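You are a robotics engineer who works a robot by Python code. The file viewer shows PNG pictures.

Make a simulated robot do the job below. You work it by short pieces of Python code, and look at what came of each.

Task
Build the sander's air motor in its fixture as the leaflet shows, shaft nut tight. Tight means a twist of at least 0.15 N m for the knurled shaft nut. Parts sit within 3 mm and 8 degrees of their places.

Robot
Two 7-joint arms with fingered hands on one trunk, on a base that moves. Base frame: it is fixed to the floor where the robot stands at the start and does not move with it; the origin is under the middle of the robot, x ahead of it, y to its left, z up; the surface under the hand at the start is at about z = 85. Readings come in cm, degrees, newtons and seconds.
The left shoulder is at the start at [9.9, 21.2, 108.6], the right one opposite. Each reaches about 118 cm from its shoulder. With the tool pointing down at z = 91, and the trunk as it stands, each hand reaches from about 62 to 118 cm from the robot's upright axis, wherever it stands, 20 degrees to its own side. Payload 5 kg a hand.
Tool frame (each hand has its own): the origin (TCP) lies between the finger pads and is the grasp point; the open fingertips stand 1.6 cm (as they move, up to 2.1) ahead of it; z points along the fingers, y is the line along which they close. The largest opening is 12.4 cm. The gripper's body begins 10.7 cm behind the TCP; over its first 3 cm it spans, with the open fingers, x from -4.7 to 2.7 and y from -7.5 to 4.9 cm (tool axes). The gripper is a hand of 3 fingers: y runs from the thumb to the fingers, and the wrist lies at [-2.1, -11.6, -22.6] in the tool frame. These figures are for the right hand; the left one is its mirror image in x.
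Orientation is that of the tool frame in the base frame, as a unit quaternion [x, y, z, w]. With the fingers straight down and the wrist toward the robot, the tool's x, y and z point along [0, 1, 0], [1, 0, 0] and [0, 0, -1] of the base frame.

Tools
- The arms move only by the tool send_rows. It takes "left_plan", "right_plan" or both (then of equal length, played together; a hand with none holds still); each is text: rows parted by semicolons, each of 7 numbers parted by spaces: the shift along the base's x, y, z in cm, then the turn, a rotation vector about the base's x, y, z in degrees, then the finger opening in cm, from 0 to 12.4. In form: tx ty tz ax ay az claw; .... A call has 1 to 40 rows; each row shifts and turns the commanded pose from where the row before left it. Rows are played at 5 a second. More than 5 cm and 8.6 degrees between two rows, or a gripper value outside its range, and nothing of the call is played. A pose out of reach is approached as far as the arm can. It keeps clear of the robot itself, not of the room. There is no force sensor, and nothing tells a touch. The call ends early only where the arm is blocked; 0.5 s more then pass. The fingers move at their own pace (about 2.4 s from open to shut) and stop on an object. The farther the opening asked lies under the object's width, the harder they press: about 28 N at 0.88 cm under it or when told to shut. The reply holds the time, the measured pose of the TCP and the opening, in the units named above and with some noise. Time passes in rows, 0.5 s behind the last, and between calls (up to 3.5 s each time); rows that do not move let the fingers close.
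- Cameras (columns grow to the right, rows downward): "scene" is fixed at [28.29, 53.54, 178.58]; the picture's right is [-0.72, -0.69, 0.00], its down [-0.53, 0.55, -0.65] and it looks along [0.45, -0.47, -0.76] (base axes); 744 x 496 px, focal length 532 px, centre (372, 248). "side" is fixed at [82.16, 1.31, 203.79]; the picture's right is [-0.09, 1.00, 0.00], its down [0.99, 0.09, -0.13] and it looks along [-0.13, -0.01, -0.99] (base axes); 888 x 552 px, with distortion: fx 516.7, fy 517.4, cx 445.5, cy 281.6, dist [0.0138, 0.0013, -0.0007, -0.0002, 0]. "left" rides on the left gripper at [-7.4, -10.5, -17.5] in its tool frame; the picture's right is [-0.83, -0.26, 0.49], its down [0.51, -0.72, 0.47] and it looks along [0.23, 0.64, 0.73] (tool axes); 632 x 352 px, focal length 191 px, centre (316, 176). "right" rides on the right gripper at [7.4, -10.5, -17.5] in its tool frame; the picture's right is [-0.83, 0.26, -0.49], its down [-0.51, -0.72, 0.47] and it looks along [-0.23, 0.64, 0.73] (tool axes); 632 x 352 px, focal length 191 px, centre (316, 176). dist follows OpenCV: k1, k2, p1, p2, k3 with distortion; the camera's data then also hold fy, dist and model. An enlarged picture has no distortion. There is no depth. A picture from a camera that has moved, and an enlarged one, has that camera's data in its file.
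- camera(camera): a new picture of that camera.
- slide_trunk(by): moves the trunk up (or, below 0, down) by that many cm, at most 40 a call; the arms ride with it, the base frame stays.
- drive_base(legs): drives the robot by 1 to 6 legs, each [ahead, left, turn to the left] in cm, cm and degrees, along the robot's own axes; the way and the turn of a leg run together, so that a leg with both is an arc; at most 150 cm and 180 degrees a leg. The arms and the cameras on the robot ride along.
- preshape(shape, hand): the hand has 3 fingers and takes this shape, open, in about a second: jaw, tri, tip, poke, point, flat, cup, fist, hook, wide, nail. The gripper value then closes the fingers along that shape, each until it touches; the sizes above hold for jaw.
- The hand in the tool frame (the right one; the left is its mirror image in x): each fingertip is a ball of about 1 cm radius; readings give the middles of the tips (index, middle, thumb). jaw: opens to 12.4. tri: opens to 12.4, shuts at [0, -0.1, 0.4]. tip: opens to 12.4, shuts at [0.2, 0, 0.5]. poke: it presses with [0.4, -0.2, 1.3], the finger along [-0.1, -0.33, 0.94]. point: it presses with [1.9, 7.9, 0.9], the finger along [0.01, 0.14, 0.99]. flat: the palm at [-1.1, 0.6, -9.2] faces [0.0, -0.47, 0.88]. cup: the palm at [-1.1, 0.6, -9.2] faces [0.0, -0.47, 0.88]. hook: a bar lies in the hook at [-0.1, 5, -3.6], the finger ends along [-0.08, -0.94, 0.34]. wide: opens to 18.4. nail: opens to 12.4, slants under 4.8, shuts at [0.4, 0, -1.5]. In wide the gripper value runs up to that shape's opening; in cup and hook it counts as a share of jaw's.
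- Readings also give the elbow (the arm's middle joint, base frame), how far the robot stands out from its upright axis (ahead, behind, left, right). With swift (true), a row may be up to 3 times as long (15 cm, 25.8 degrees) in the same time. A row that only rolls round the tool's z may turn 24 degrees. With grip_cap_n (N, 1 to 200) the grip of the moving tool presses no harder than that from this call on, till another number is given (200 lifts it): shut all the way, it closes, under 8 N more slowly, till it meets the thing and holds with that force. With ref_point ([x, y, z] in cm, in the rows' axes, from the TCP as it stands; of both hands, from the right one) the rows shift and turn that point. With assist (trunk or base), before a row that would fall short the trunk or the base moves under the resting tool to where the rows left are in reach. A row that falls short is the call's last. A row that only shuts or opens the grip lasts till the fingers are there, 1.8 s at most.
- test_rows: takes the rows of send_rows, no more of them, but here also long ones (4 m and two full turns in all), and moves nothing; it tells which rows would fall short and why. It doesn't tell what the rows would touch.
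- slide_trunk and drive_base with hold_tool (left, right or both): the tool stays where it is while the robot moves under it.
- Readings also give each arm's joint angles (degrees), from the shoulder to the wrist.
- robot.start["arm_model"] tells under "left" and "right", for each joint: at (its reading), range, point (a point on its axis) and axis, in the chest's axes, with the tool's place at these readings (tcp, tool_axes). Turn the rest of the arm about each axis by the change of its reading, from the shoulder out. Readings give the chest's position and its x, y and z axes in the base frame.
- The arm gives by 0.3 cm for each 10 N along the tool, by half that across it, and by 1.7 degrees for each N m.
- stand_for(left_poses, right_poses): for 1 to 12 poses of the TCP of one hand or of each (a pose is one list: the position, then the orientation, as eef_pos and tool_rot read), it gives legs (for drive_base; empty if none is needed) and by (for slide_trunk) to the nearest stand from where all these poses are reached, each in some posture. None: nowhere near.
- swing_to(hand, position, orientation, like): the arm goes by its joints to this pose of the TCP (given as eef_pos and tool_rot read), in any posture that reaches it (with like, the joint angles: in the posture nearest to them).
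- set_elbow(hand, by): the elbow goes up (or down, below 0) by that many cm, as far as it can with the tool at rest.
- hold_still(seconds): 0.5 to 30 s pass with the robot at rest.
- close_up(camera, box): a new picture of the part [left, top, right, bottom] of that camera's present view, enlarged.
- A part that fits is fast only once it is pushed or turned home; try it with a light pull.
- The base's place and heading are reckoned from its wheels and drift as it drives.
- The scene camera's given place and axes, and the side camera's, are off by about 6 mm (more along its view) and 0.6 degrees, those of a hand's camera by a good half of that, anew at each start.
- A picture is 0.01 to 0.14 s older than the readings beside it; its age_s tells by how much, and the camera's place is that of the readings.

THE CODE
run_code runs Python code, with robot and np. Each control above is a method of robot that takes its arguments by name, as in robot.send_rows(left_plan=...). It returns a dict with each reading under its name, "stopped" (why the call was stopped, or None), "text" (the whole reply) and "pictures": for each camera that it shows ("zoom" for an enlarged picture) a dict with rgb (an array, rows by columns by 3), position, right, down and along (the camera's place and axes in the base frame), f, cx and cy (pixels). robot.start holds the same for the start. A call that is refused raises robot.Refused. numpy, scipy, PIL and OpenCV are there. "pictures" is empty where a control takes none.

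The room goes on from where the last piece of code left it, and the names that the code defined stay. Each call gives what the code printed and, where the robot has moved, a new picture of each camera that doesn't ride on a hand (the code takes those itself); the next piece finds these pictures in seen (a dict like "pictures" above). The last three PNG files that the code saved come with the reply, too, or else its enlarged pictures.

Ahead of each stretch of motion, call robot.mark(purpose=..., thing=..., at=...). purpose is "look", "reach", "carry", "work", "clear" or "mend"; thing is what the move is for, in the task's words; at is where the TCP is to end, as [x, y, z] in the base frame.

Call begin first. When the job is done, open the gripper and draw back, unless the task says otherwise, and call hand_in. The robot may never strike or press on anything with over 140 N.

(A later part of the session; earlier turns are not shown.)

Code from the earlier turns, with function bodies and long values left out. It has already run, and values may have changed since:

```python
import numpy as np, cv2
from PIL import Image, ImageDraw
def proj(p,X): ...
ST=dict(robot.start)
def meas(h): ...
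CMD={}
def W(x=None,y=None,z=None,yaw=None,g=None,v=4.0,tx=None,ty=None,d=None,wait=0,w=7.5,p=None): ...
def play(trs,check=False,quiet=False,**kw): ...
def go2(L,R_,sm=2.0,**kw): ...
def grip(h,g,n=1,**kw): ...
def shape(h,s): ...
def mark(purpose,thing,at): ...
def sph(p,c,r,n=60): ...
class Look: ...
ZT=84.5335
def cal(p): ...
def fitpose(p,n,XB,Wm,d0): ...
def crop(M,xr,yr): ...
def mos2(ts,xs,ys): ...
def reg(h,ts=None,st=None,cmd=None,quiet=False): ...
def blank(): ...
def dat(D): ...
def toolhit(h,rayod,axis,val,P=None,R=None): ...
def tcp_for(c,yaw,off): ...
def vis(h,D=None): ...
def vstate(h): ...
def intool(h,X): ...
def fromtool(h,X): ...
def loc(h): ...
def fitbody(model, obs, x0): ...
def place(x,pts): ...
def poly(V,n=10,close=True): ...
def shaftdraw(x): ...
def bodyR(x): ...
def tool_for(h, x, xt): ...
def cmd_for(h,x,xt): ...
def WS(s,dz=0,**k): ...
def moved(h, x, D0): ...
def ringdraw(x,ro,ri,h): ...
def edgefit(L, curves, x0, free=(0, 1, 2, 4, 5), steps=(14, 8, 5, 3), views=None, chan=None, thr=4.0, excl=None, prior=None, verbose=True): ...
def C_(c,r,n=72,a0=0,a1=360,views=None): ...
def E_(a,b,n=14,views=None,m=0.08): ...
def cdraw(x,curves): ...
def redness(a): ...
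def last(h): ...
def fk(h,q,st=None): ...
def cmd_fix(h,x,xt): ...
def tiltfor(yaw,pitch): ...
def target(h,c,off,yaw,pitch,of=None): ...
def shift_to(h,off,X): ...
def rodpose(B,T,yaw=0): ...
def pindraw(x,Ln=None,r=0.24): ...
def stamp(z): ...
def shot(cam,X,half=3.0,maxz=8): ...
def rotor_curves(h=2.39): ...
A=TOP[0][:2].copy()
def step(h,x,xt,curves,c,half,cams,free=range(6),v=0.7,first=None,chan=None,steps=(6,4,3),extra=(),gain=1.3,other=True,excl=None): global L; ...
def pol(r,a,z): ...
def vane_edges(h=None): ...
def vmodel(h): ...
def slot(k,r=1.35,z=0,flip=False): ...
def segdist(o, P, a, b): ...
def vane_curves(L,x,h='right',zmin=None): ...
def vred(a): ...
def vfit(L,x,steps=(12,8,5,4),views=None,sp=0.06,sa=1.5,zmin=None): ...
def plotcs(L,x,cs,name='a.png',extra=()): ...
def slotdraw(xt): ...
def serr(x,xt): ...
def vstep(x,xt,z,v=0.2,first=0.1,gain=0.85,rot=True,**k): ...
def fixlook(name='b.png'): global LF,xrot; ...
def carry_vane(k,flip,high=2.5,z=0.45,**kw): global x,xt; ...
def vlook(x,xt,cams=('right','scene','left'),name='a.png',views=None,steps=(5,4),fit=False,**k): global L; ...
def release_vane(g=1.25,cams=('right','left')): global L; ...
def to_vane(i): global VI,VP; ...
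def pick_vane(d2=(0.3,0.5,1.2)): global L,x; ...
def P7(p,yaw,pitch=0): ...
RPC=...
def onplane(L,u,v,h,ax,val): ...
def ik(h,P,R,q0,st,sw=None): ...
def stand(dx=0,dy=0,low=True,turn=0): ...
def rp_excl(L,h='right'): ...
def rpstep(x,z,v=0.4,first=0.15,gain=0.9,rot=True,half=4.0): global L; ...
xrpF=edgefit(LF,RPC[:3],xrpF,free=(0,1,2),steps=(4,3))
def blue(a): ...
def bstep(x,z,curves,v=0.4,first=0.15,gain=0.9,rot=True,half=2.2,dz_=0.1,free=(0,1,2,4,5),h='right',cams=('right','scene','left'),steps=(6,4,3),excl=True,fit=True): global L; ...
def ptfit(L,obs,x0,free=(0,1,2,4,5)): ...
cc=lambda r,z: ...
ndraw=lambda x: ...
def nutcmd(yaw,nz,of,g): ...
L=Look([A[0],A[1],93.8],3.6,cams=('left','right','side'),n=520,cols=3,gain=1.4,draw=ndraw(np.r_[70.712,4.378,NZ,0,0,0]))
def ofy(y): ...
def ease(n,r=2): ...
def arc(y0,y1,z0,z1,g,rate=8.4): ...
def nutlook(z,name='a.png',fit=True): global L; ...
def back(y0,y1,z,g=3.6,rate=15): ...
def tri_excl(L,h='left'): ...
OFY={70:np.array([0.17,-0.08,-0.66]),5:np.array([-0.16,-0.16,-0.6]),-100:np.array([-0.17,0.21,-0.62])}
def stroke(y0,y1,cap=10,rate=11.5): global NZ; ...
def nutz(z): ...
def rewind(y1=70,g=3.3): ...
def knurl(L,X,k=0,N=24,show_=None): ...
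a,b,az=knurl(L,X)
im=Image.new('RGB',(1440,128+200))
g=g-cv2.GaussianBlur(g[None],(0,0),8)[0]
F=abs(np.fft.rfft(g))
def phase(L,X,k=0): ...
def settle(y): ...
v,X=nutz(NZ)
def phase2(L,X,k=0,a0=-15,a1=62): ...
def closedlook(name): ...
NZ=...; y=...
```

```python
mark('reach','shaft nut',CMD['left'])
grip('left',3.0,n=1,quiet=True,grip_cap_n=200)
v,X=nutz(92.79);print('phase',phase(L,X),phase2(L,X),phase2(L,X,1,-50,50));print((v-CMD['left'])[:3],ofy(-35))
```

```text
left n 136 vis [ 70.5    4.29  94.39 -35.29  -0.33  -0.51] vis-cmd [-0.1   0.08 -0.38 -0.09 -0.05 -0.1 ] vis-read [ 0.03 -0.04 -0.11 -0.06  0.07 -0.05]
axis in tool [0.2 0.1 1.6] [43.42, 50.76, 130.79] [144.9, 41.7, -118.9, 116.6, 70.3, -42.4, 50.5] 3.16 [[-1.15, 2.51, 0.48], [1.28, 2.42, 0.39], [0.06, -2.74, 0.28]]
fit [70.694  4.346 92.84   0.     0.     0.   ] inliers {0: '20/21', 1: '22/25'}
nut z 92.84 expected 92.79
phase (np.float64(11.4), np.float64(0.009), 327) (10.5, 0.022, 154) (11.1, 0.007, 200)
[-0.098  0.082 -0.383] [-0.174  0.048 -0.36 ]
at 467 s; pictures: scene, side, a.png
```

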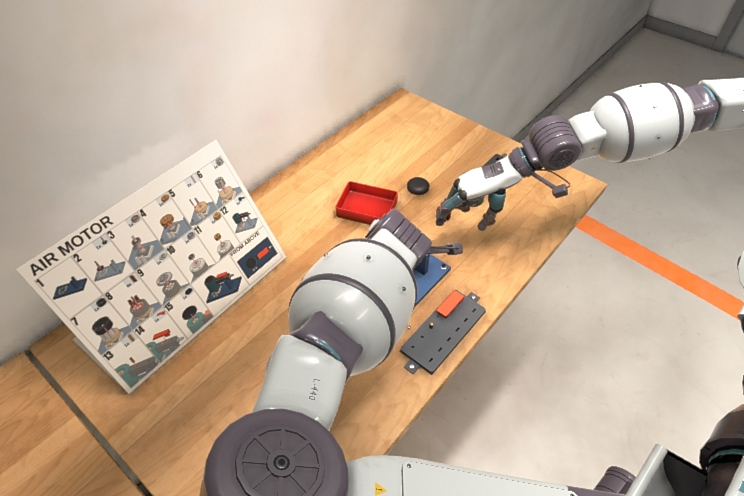

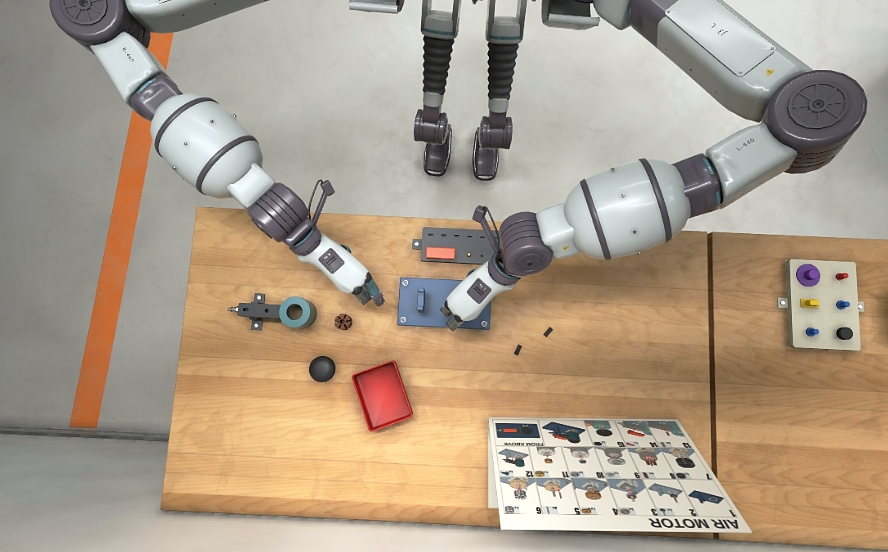

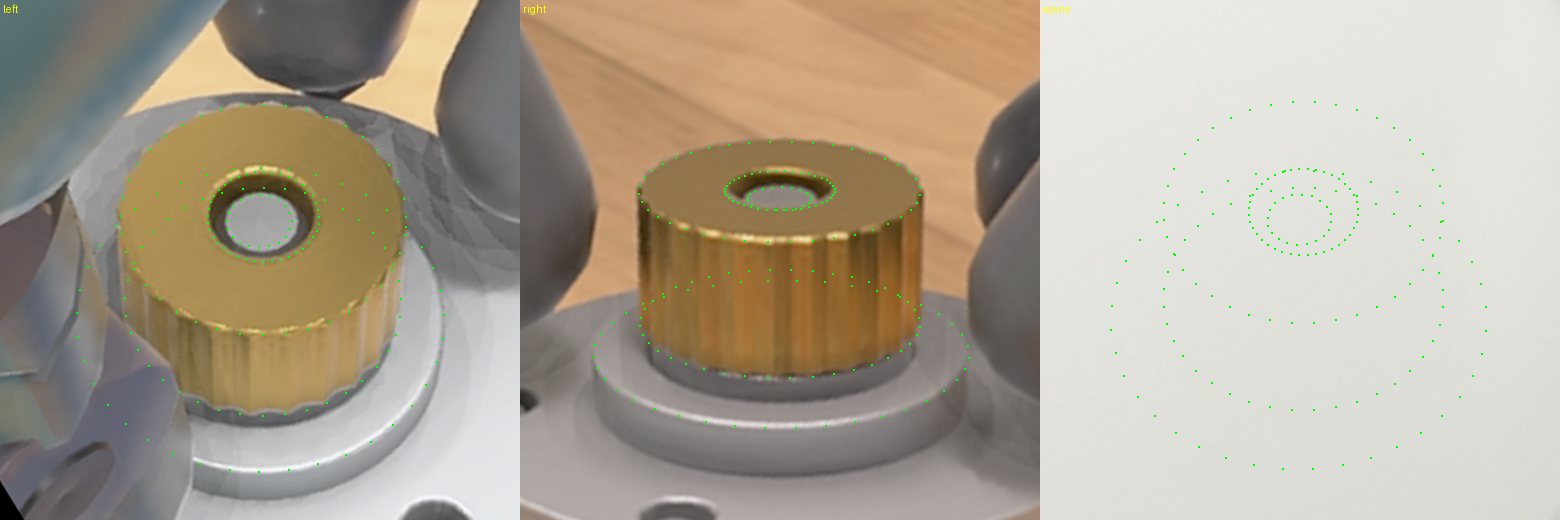

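```python
NZ=92.80
OFY[-35]=np.array([-0.08,0.10,-0.37]);OFY[-100]=np.array([-0.08,0.28,-0.37])
mark('work','shaft nut',CMD['left'])
settle(-35);grip('left',0,n=2,grip_cap_n=24,quiet=True);Xc=closedlook('c.png')
tr=np.array([nutcmd(-35-22*u,NZ-0.03*u,ofy(-35-22*u),0) for u in ease(7)]+[nutcmd(-57,NZ-0.03,ofy(-57),0)]*2)
play({'left':tr},quiet=True,check=True);Xc=closedlook('b.png')
mark('clear','shaft nut',CMD['left'])
grip('left',3.2,n=1,quiet=True,grip_cap_n=200)
v,X=nutz(92.82);print('phase',phase(L,X),phase2(L,X),phase2(L,X,1,-50,50))
```

```text
left n 138 vis [ 70.39   4.26  94.43 -35.22  -0.34  -0.49] vis-cmd [-0.12  0.11 -0.37 -0.02 -0.05 -0.08] vis-read [-0.   -0.04  0.04  0.01  0.06 -0.02]
axis in tool [0.28 0.18 1.63] [43.42, 50.76, 130.79] [144.9, 41.7, -118.9, 116.7, 70.2, -42.5, 50.8] 1.44 [[-1.33, 1.33, 0.41], [1.3, 1.54, 0.44], [-0.04, -1.92, 0.34]]
yaw -35.2 centre [70.77  4.39] phase (11.9, 0.024, 125)
left n 96 vis [ 70.39   4.42  94.47 -56.98  -0.62  -0.3 ] vis-cmd [-0.12  0.23 -0.29  0.22 -0.2  -0.03] vis-read [-0.01  0.08  0.04  0.14  0.01  0.  ]
axis in tool [0.25 0.19 1.68] [43.17, 51.79, 129.0] [143.3, 43.1, -117.4, 111.5, 94.5, -35.8, 9.6] 1.31 [[-1.32, 1.51, 0.57], [1.41, 1.28, 0.39], [-0.49, -1.78, 0.32]]
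yaw -57.0 centre [70.8   4.36] phase (0.3, 0.028, 78)
left n 95 vis [ 70.4    4.42  94.55 -57.19  -0.58  -0.36] vis-cmd [-0.11  0.23 -0.22  0.01 -0.17 -0.09] vis-read [-0.11  0.02 -0.11  0.03  0.01  0.05]
axis in tool [0.24 0.18 1.73] [43.17, 51.79, 129.0] [143.3, 43.2, -117.3, 111.4, 94.7, -35.9, 9.2] 3.48 [[-1.18, 2.56, 0.59], [1.29, 2.62, 0.47], [-0.02, -2.69, 0.32]]
fit [70.709  4.379 92.833  0.     0.     0.   ] inliers {0: '14/15', 1: '14/14'}
nut z 92.833 expected 92.82
phase (np.float64(10.6), np.float64(0.008), 314) (12.4, 0.023, 154) (11.2, 0.009, 200)
at 474 s; pictures: scene, side, c.png, b.png, a.png
```

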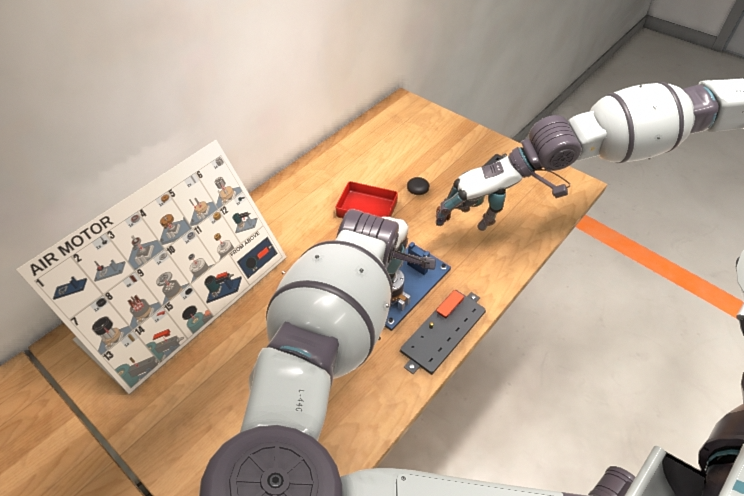

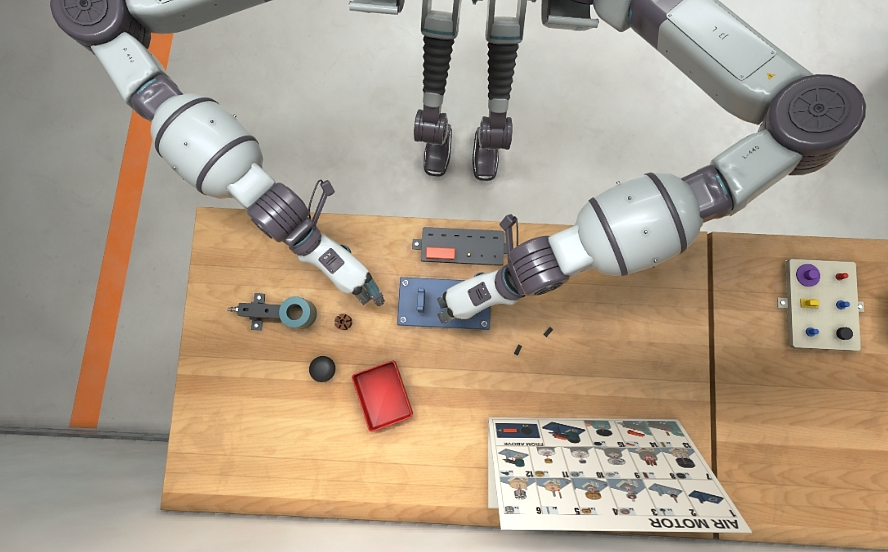

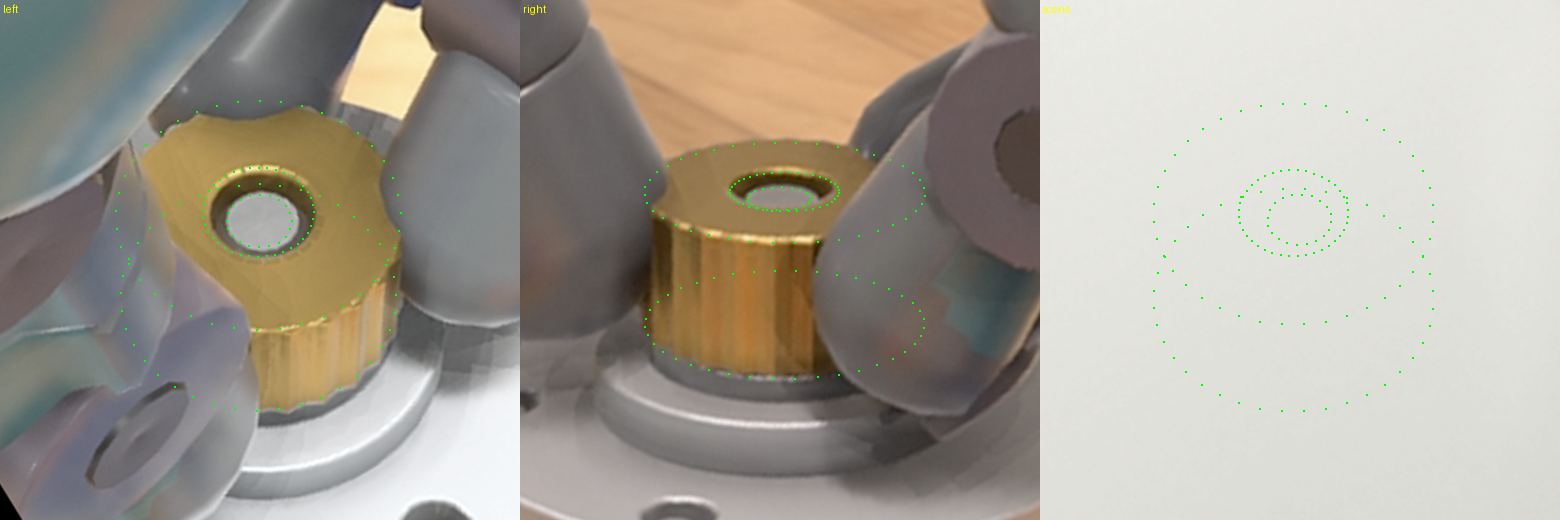

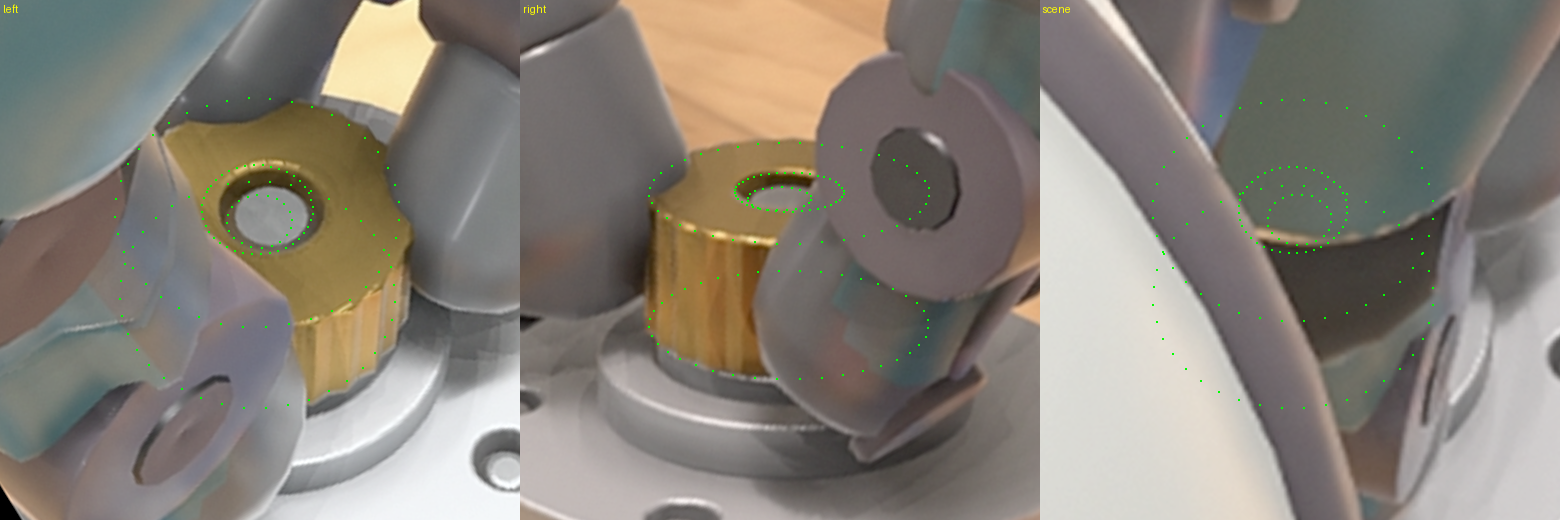

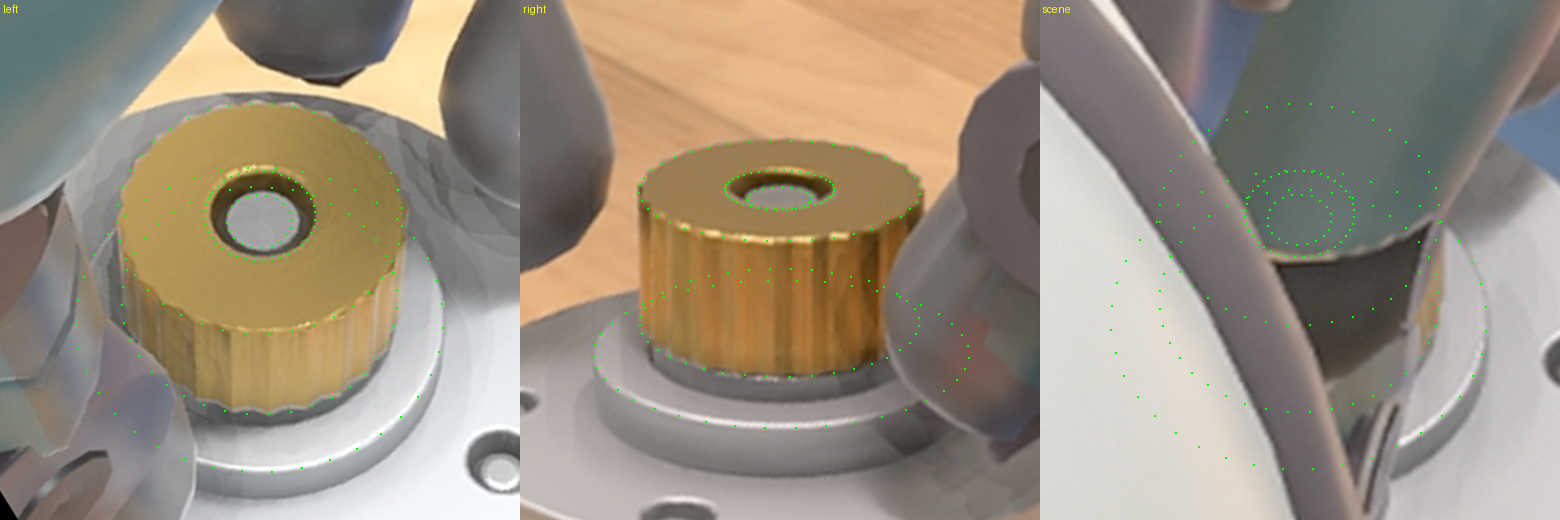

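```python
OFY[-57]=np.array([-0.11,0.23,-0.27]);OFY[-100]=np.array([-0.08,0.30,-0.27]);OFY[-135][2]=-0.27
NZ=92.78;mark('work','shaft nut',CMD['left'])
settle(-57);grip('left',0,n=2,grip_cap_n=28,quiet=True);Xc=closedlook('c.png');print('right phase',phase2(L,Xc,1,-50,10))
y=-57
for dy,nm in ((25,'b.png'),(20,'a.png')):
    tr=np.array([nutcmd(y-dy*u,NZ,ofy(y-dy*u),0) for u in ease(6)]);y-=dy
    play({'left':tr},quiet=True,check=True);Xc=closedlook(nm);print('read yaw err',(meas('left')-CMD['left'])[3].round(2))
```

```text
left n 96 vis [ 70.4    4.4   94.46 -57.14  -0.55  -0.35] vis-cmd [-0.1   0.26 -0.22  0.06 -0.13 -0.07] vis-read [-0.05  0.1  -0.19  0.08 -0.03 -0.07]
axis in tool [0.25 0.17 1.68] [43.32, 51.56, 129.48] [143.2, 43.1, -117.3, 111.3, 94.5, -35.9, 9.3] 2.07 [[-1.23, 1.92, 0.41], [1.31, 1.65, 0.36], [-0.09, -1.55, 0.2]]
yaw -57.1 centre [70.76  4.29] phase (10.7, 0.019, 83)
right phase (3.5, 0.004, 86)
left n 79 vis [ 70.66   4.59  94.45 -82.17  -0.85   0.01] vis-cmd [ 0.14  0.37 -0.23  0.03 -0.36  0.08] vis-read [-0.07  0.07 -0.12  0.03  0.06  0.08]
axis in tool [0.02 0.19 1.67] [44.82, 51.25, 124.29] [134.4, 43.0, -107.0, 102.7, 118.0, -46.7, -34.4] 1.94 [[-1.18, 2.07, 0.49], [1.35, 1.42, 0.25], [-0.53, -1.39, 0.15]]
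yaw -82.2 centre [70.73  4.37] phase (3.6, 0.006, 28)
read yaw err -0.0
left n 76 vis [  70.56    4.69   94.49 -101.73   -0.89    0.04] vis-cmd [ 0.    0.41 -0.19  0.47 -0.4  -0.06] vis-read [ 0.12  0.24 -0.09 -0.02 -0.08  0.07]
axis in tool [0.21 0.25 1.71] [46.82, 49.59, 121.69] [129.2, 40.3, -100.8, 96.0, 126.3, -59.6, -57.4] 1.49 [[-1.26, 2.02, 0.44], [1.34, 0.82, 0.04], [0.7, -1.13, -0.04]]
yaw -101.7 centre [70.74  4.38] phase (10.2, 0.022, 63)
read yaw err 0.49
at 478 s; pictures: scene, side, c.png, b.png, a.png
```

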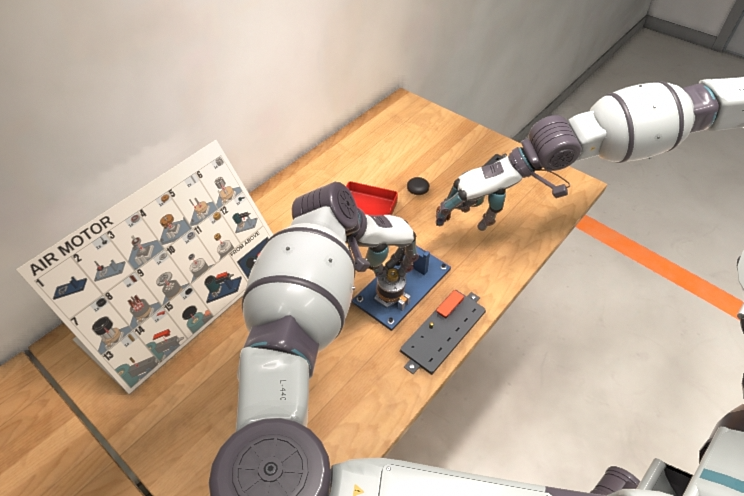

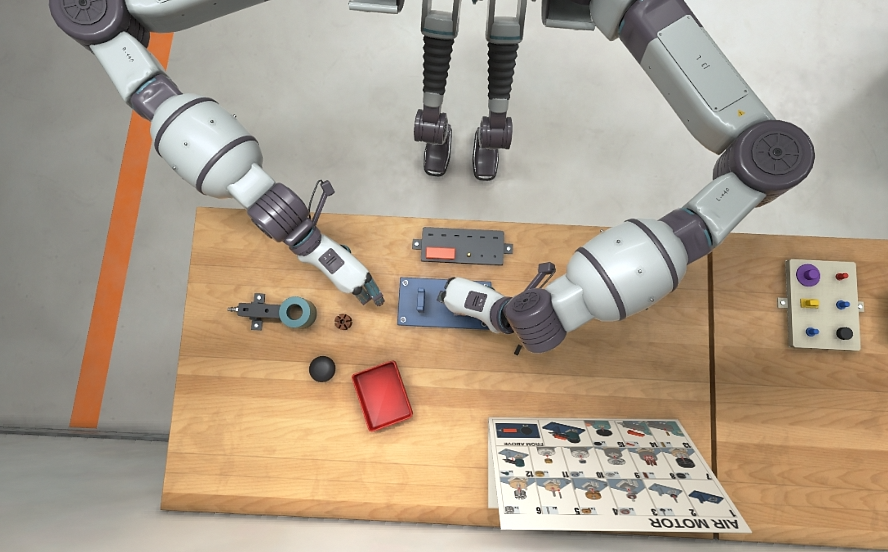

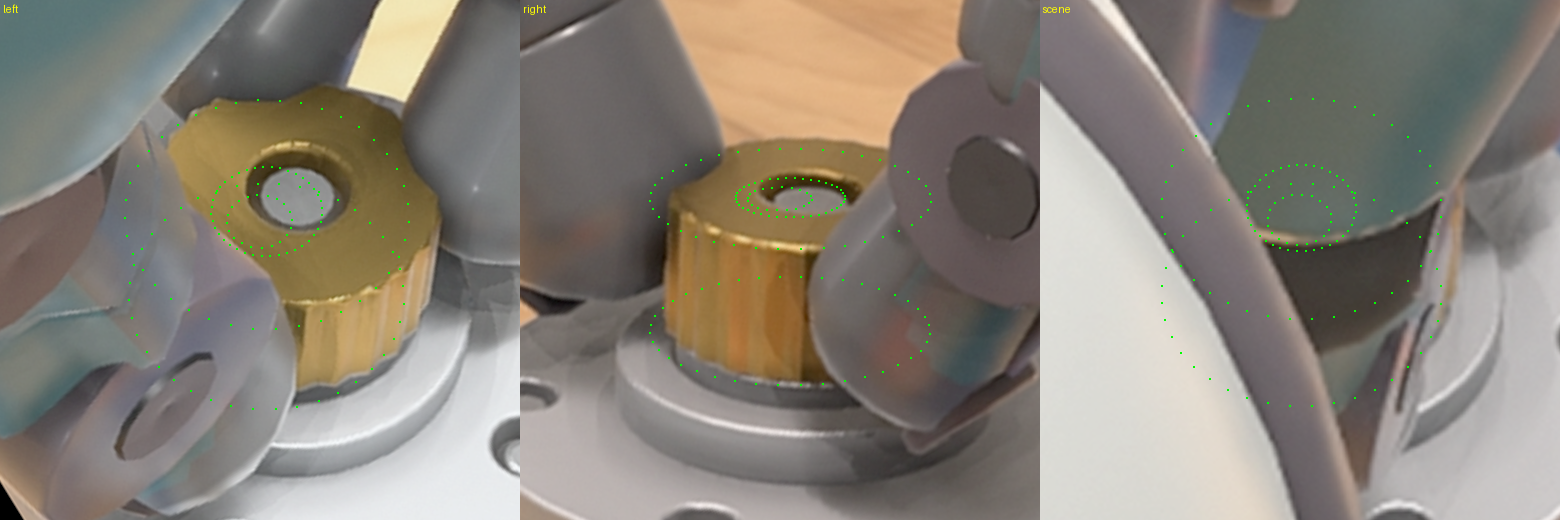

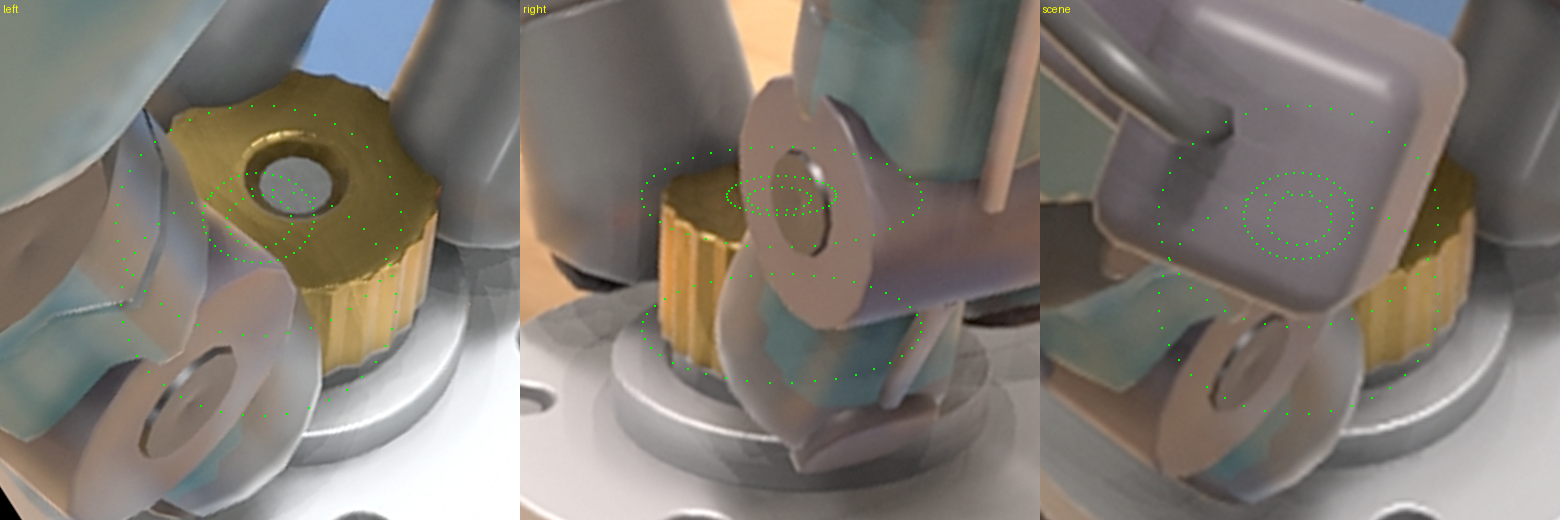

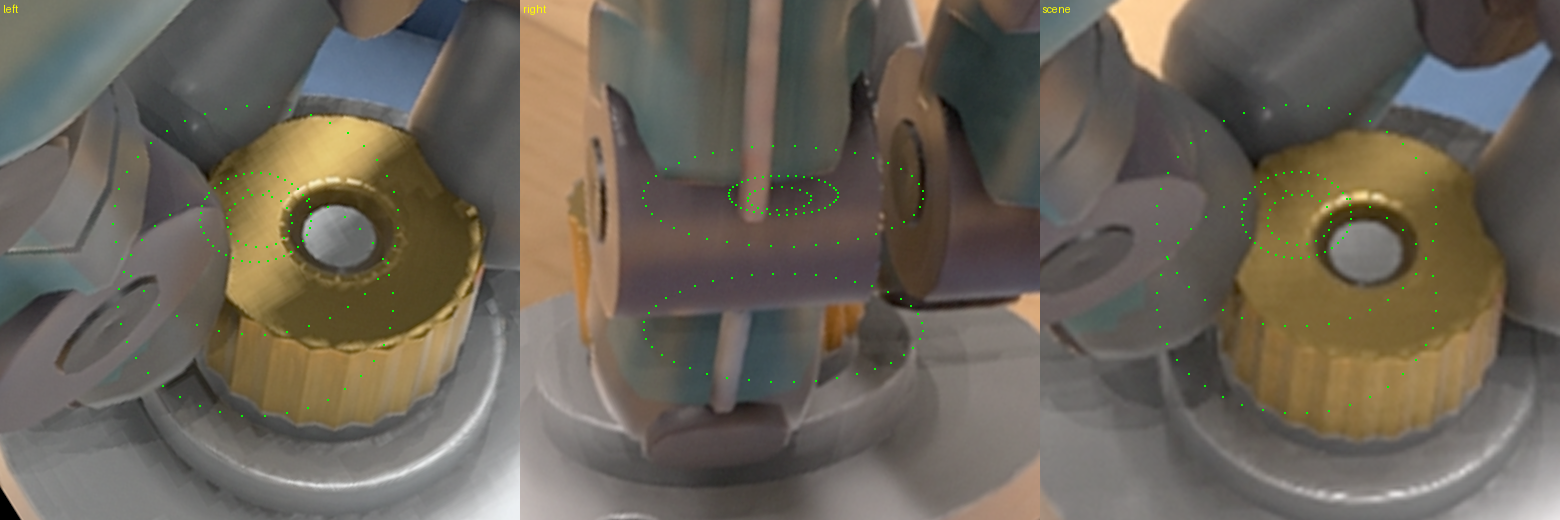

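```python
mark('clear','shaft nut',CMD['left'])
grip('left',3.6,n=2,quiet=True,grip_cap_n=200)
v,X=nutz(92.82);print('phase',phase(L,X),phase2(L,X),phase2(L,X,2,-40,40))
L2=Look([A[0],A[1],90.5],5.2,cams=('left','right','scene'),n=520,cols=3,gain=1.3,name='b.png',draw=cdraw(xrpF,RPC))
```

```text
left n 70 vis [  70.53    4.7    94.45 -102.     -0.69    0.02] vis-cmd [-0.02  0.41 -0.23  0.2  -0.2  -0.08] vis-read [ 0.12  0.25 -0.09  0.06  0.    0.06]
axis in tool [0.24 0.25 1.63] [47.12, 49.61, 121.65] [129.2, 40.1, -100.8, 95.9, 126.3, -59.8, -57.5] 3.76 [[-1.16, 2.83, 0.51], [1.28, 2.78, 0.48], [0.07, -2.96, 0.39]]
fit [70.716  4.361 92.832  0.     0.     0.   ] inliers {0: '18/19'}
nut z 92.832 expected 92.82
phase (np.float64(11.9), np.float64(0.005), 360) (11.9, 0.02, 154) (11.3, 0.017, 160)
at 480 s; pictures: scene, side, a.png, b.png
```

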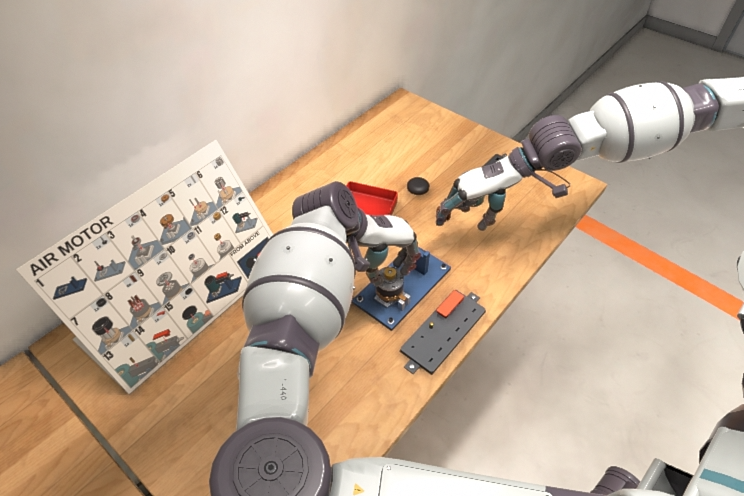

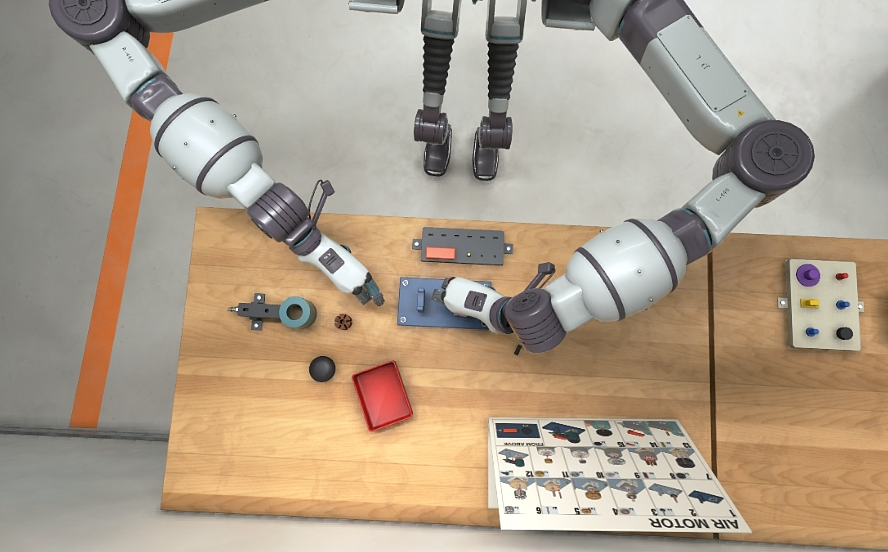

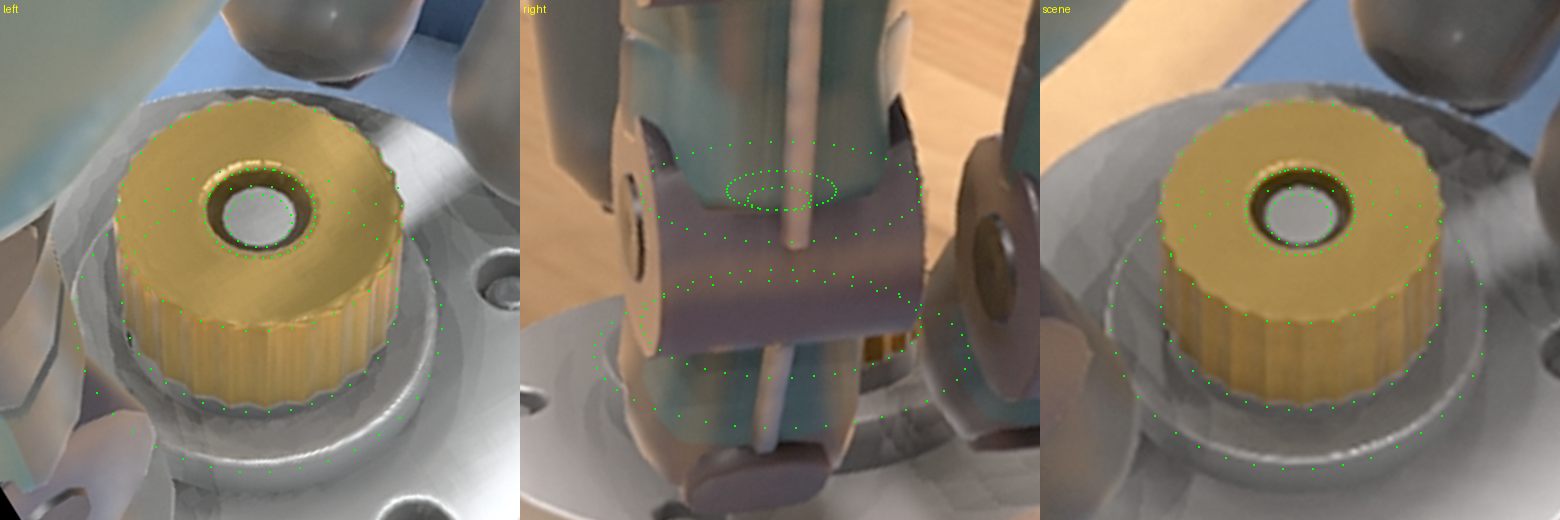

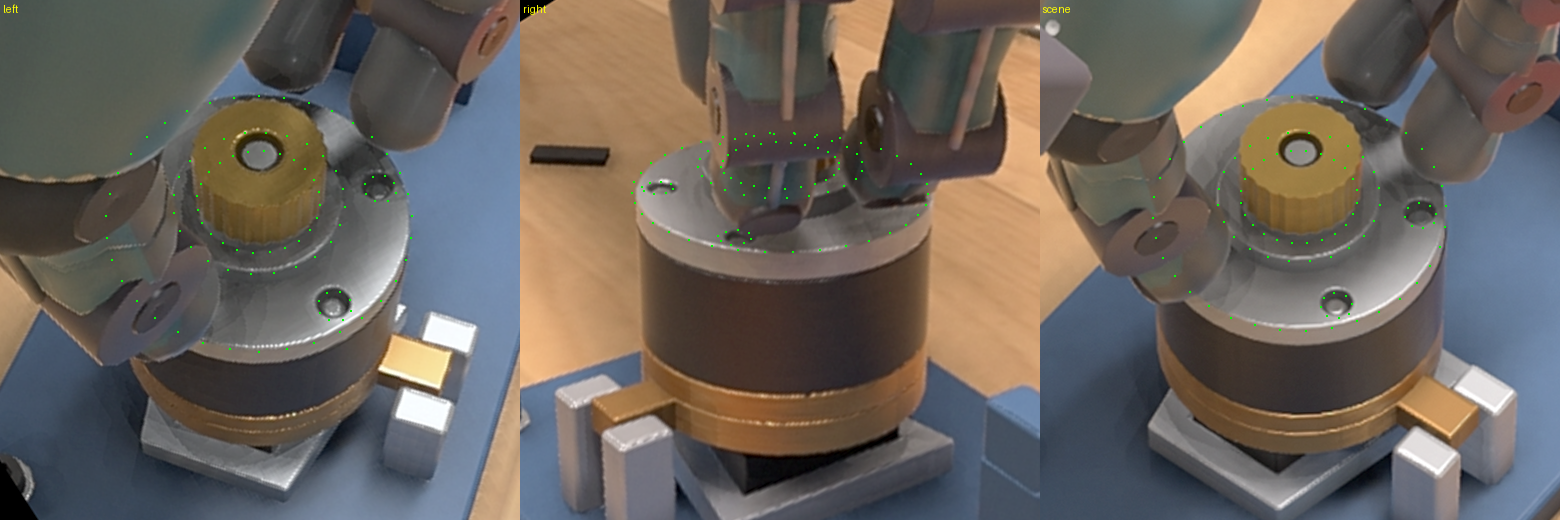

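```python
t=tiltfor(-50,-14)
mark('reach','housing',[76.8,-37.8,90])
go2([W(d=[0,0,3.2],v=1.3),W(73,14,98,yaw=-75,tx=-6,ty=-2,g=5,v=3.5,w=7),W(75,25,90.5,yaw=-50,tx=t['tx'],ty=t['ty'],v=3.5,w=7)],
    [W(71,-25,97,yaw=28,tx=4,ty=-6,v=2.5,w=6),W(75.5,-37.6,98,yaw=2.8,tx=0,ty=-1.3,g=10,v=2.5,w=6)],check=True)
shape('right','tri')
loc('right');loc('left');print(ST['left_elbow'],ST['right_elbow'],ST['right_joint angles'])
L=Look([76.8,-38,87.5],9.5,cams=('right','scene','side'),n=520,cols=3,gain=1.3,name='a.png')
LF=Look([71,0,89.5],8,cams=('left','scene','side'),n=520,cols=3,gain=1.2,name='b.png',draw=cdraw(xrpF,RPC[:1]))
```

```text
left t 482.9 meas [ 74.69  25.38  90.38 -50.06 -11.13  -9.05   4.95] err [-0.31  0.38 -0.12 -0.06 -0.4  -0.05] tips [[-1.15, 3.45, 0.47], [1.29, 3.46, 0.48], [0.01, -3.56, 0.45]]
right t 482.9 meas [ 75.61 -37.41  97.98   3.08  -0.05  -1.22   9.95] err [ 0.11  0.19 -0.02  0.28 -0.05  0.08] tips [[-0.01, 6.05, 0.48], [-1.24, -0.52, -5.76], [0.0, -6.09, 0.39]]
right t 483.8 meas [ 75.63 -37.37  97.97   3.08  -0.05  -1.22  11.68] err [ 0.13  0.23 -0.03  0.28 -0.05  0.08] tips [[1.22, 7.01, 0.35], [-1.24, 6.79, 0.46], [0.06, -7.26, 0.22]]
right n 249 vis [ 75.76 -37.36  98.03   3.12   0.02  -1.24] vis-cmd [0.26 0.24 0.03 0.32 0.02 0.06] vis-read [ 0.13  0.01  0.06  0.05  0.07 -0.03]
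left n 121 vis [ 74.66  25.48  90.21 -50.14 -11.02  -8.99] vis-cmd [-0.34  0.48 -0.29 -0.14 -0.29  0.01] vis-read [-0.03  0.1  -0.18  0.03  0.01  0.02]
[29.92, 63.84, 118.63] [27.1, -65.25, 121.27] [136.3, 70.7, -103.7, 110.2, -110.7, 58.6, -136.7]
at 493 s; pictures: scene, side, a.png, b.png
```

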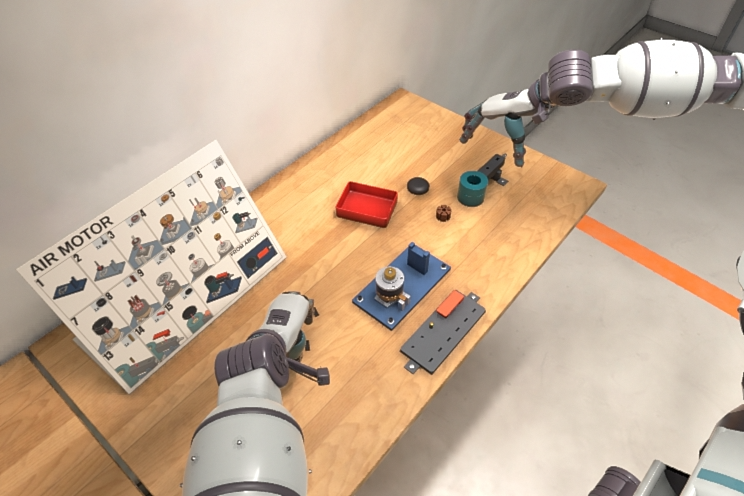

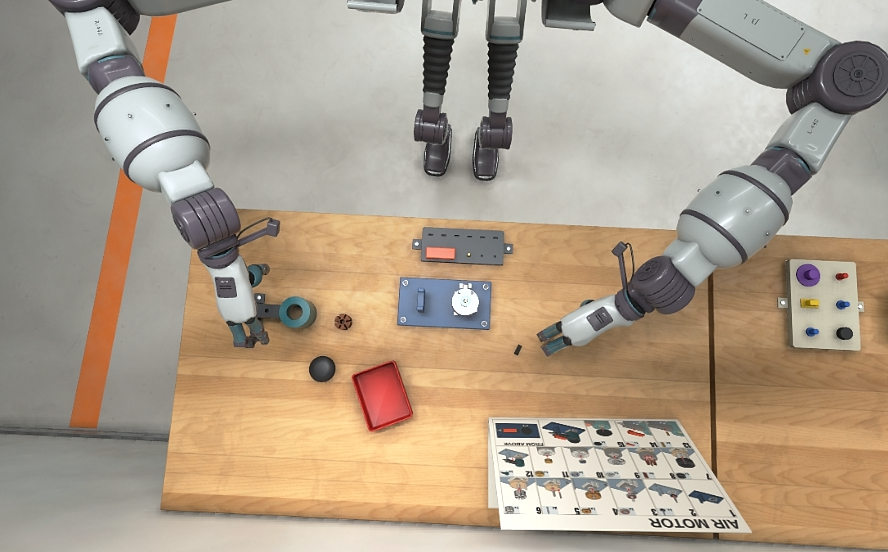

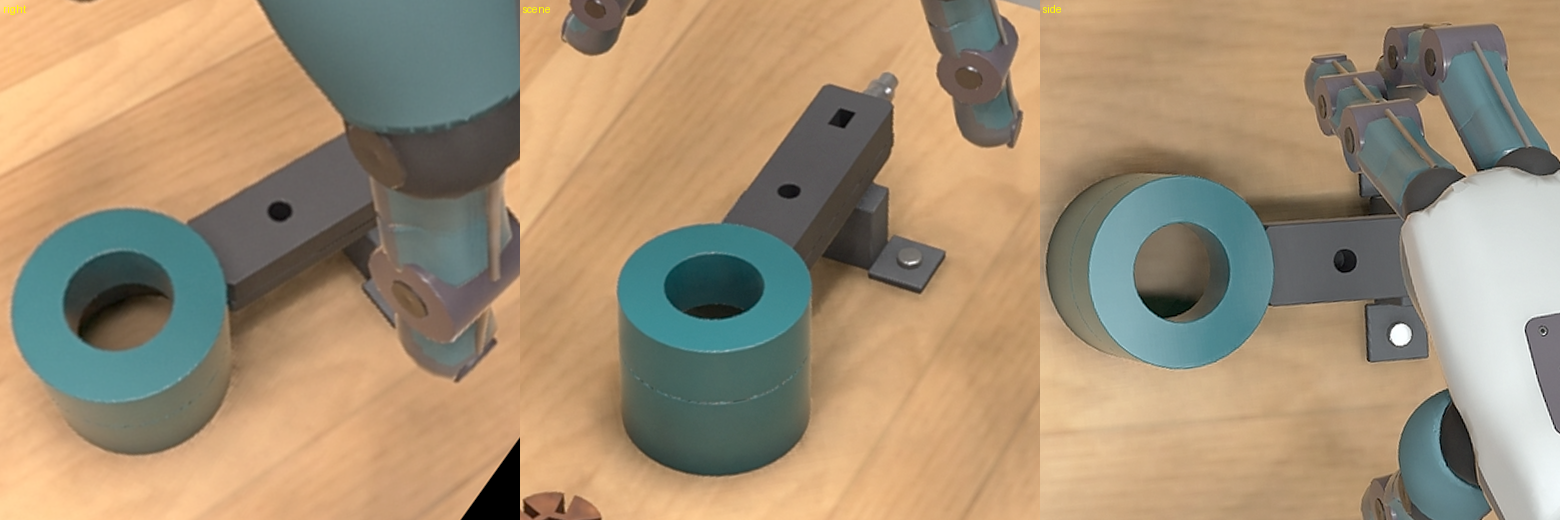

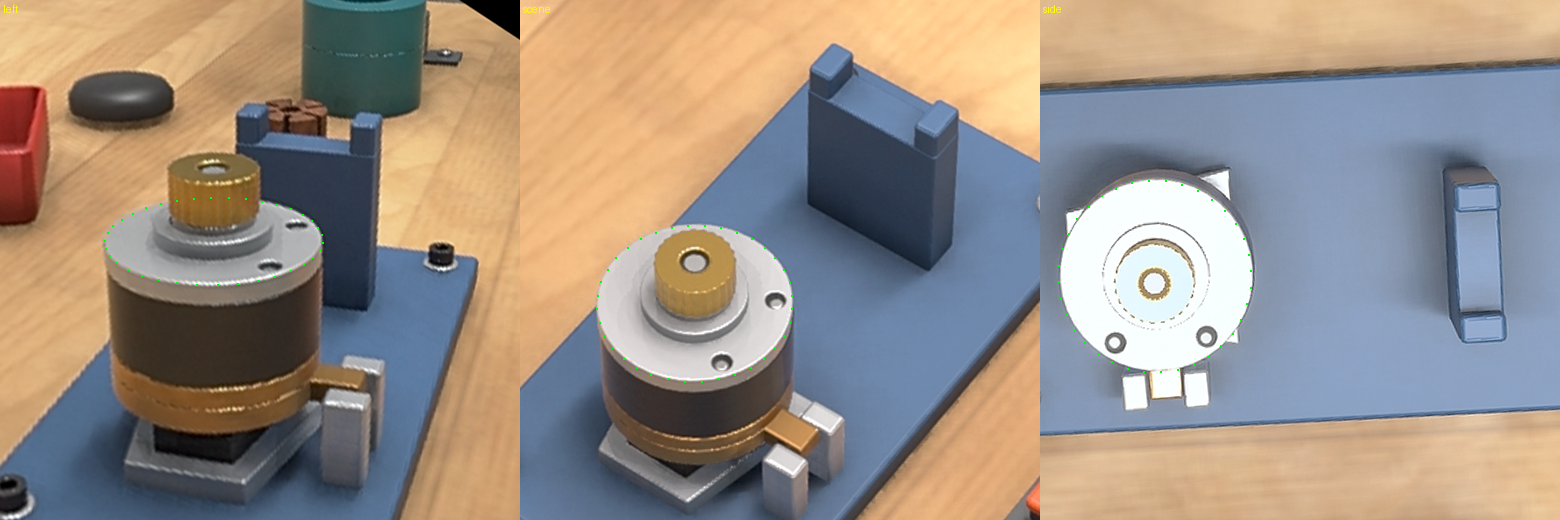

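```python
LS=Look([71.2,-5,91.5],3.2,cams=('left','scene','side'),n=520,cols=3,gain=1.3,name='a.png')
HSC=[C_([0,0,6.0],3.35,72),C_([0,0,6.0],1.7,48),E_([1.35,-3.6,5.6],[1.35,-12.3,5.6],24),E_([-1.35,-3.6,5.6],[-1.35,-12.3,5.6],24),C_([0,-6.24,5.6],0.4,16)]
xh=np.array([76.557,-32.614,ZT,2.8,0,0])
LH=Look([76.8,-36,88.5],7,cams=('right','scene','side'),n=520,cols=3,gain=1.7,name=None)
xh=edgefit(LH,HSC,xh,free=(0,1,2,3),steps=(5,4,3),excl=tri_excl(LH,'right'))
LH.plot('b.png',draw=cdraw(xh,HSC+[C_([0,0,0],3.35),C_([0,0,3.5],3.35),E_([-1.35,-3.6,3.4],[-1.35,-12.3,3.4],24)]))
```

```text
fit [ 76.485 -32.608  84.57    3.665   0.      0.   ] inliers {0: '34/39', 1: '67/78', 2: '54/69'}
at 496 s; pictures: a.png, b.png
```

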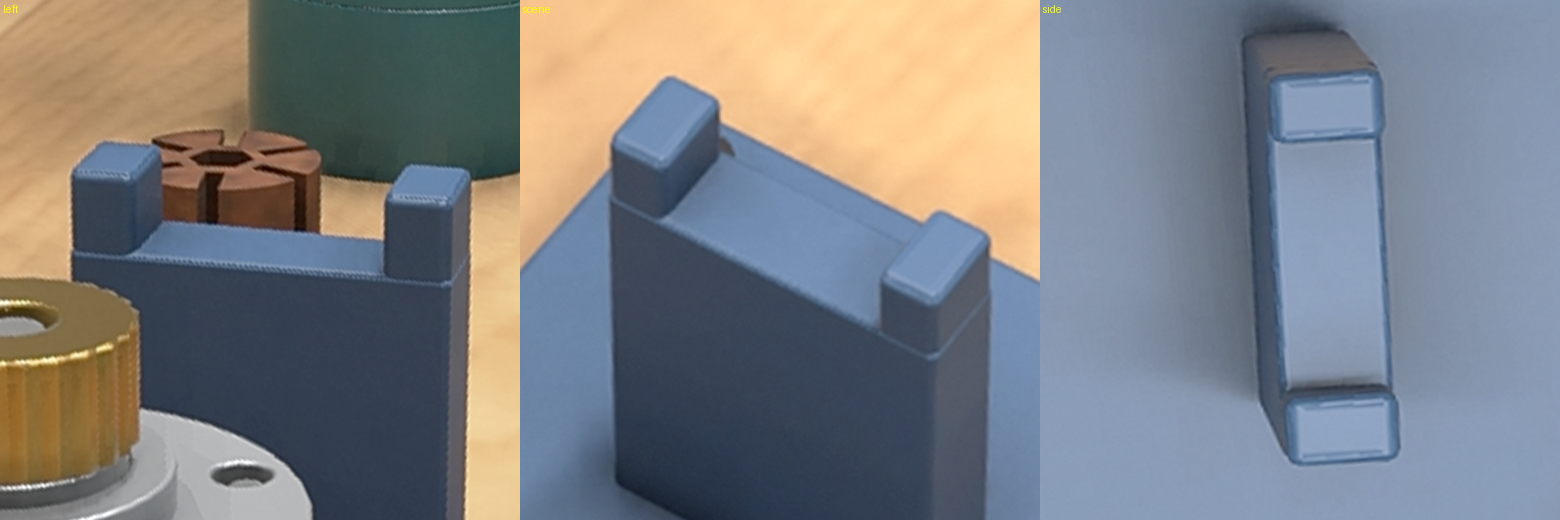

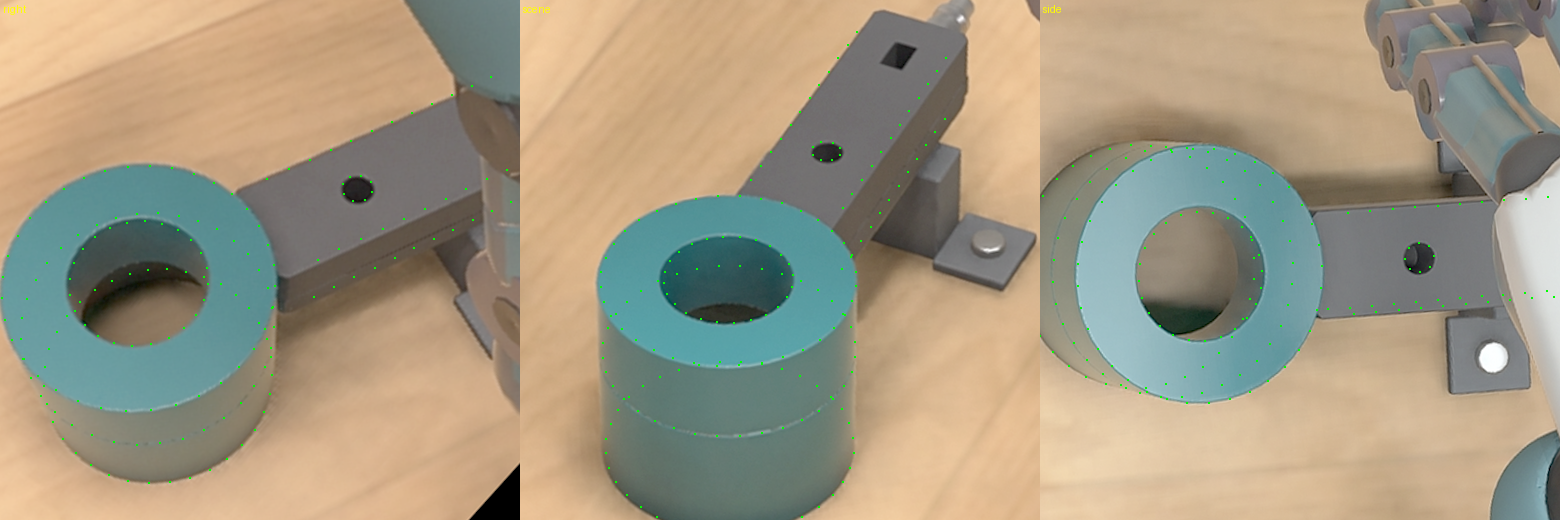

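```python
c1=LS.tri((1327,105),(665,120),(117,158));c2=LS.tri((1343,428),(935,258),(428,183));print(c1,c2)
SAD=(c1[0]+c2[0])/2;print('saddle',SAD,'gap',np.linalg.norm(c1[0]-c2[0])-0.8,'yaw',np.degrees(np.arctan2(SAD[0]-70.72,4.37-SAD[1])))
print('floor',LS.tri((612,200),(73,253)),LS.tri((933,357),(449,285)))
def hsc(hw=1.4,R=3.35,r=1.72,zt=5.6): return [C_([0,0,6.0],R,72),C_([0,0,6.0],r,48),E_([hw,-3.6,zt],[hw,-12.3,zt],24),E_([-hw,-3.6,zt],[-hw,-12.3,zt],24),C_([0,-6.25,zt],0.41,16)]
for hw in (1.35,1.4,1.45):
    x_=edgefit(LH,hsc(hw),xh,free=(0,1,2,3),steps=(4,3),excl=tri_excl(LH,'right'),thr=2.5)
HSC=hsc(1.4);xh=edgefit(LH,HSC,xh,free=(0,1,2,3),steps=(4,3),excl=tri_excl(LH,'right'),thr=2.5)
print(LH.tri((1418,258),(827,152),(357,189)),LH.onz(897,56,xh[2]+5.6))
L=Look([76.8,-37,89.5],3.5,cams=('right','scene','side'),n=520,cols=3,gain=2.0,name='a.png',draw=cdraw(xh,HSC+[E_([-1.4,-3.1,3.1],[-1.4,-12.3,3.1],48)]))
```

```text
(array([73.164, -5.285, 92.53 ]), array([0.023, 0.011, 0.016])) (array([69.206, -5.47 , 92.517]), array([0.02 , 0.026, 0.02 ]))
saddle [71.185 -5.378 92.524] gap 3.1623876401882 yaw 2.7306220657792375
floor (array([73.465, -4.561, 91.489]), array([0.017, 0.017])) (array([68.771, -4.865, 91.477]), array([0.011, 0.011]))
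fit [ 76.492 -32.604  84.566   3.61    0.      0.   ] inliers {0: '39/42', 1: '57/61', 2: '59/69'}
fit [ 76.49  -32.597  84.571   3.381   0.      0.   ] inliers {0: '61/65', 1: '70/74', 2: '65/79'}
fit [ 76.493 -32.603  84.552   3.385   0.      0.   ] inliers {0: '61/63', 1: '64/71', 2: '68/80'}
fit [ 76.49  -32.597  84.571   3.381   0.      0.   ] inliers {0: '61/65', 1: '70/74', 2: '65/79'}
(array([ 76.864, -38.807,  90.172]), array([0.015, 0.008, 0.008])) [ 77.093 -43.377  90.171]
at 499 s; pictures: a.png
```

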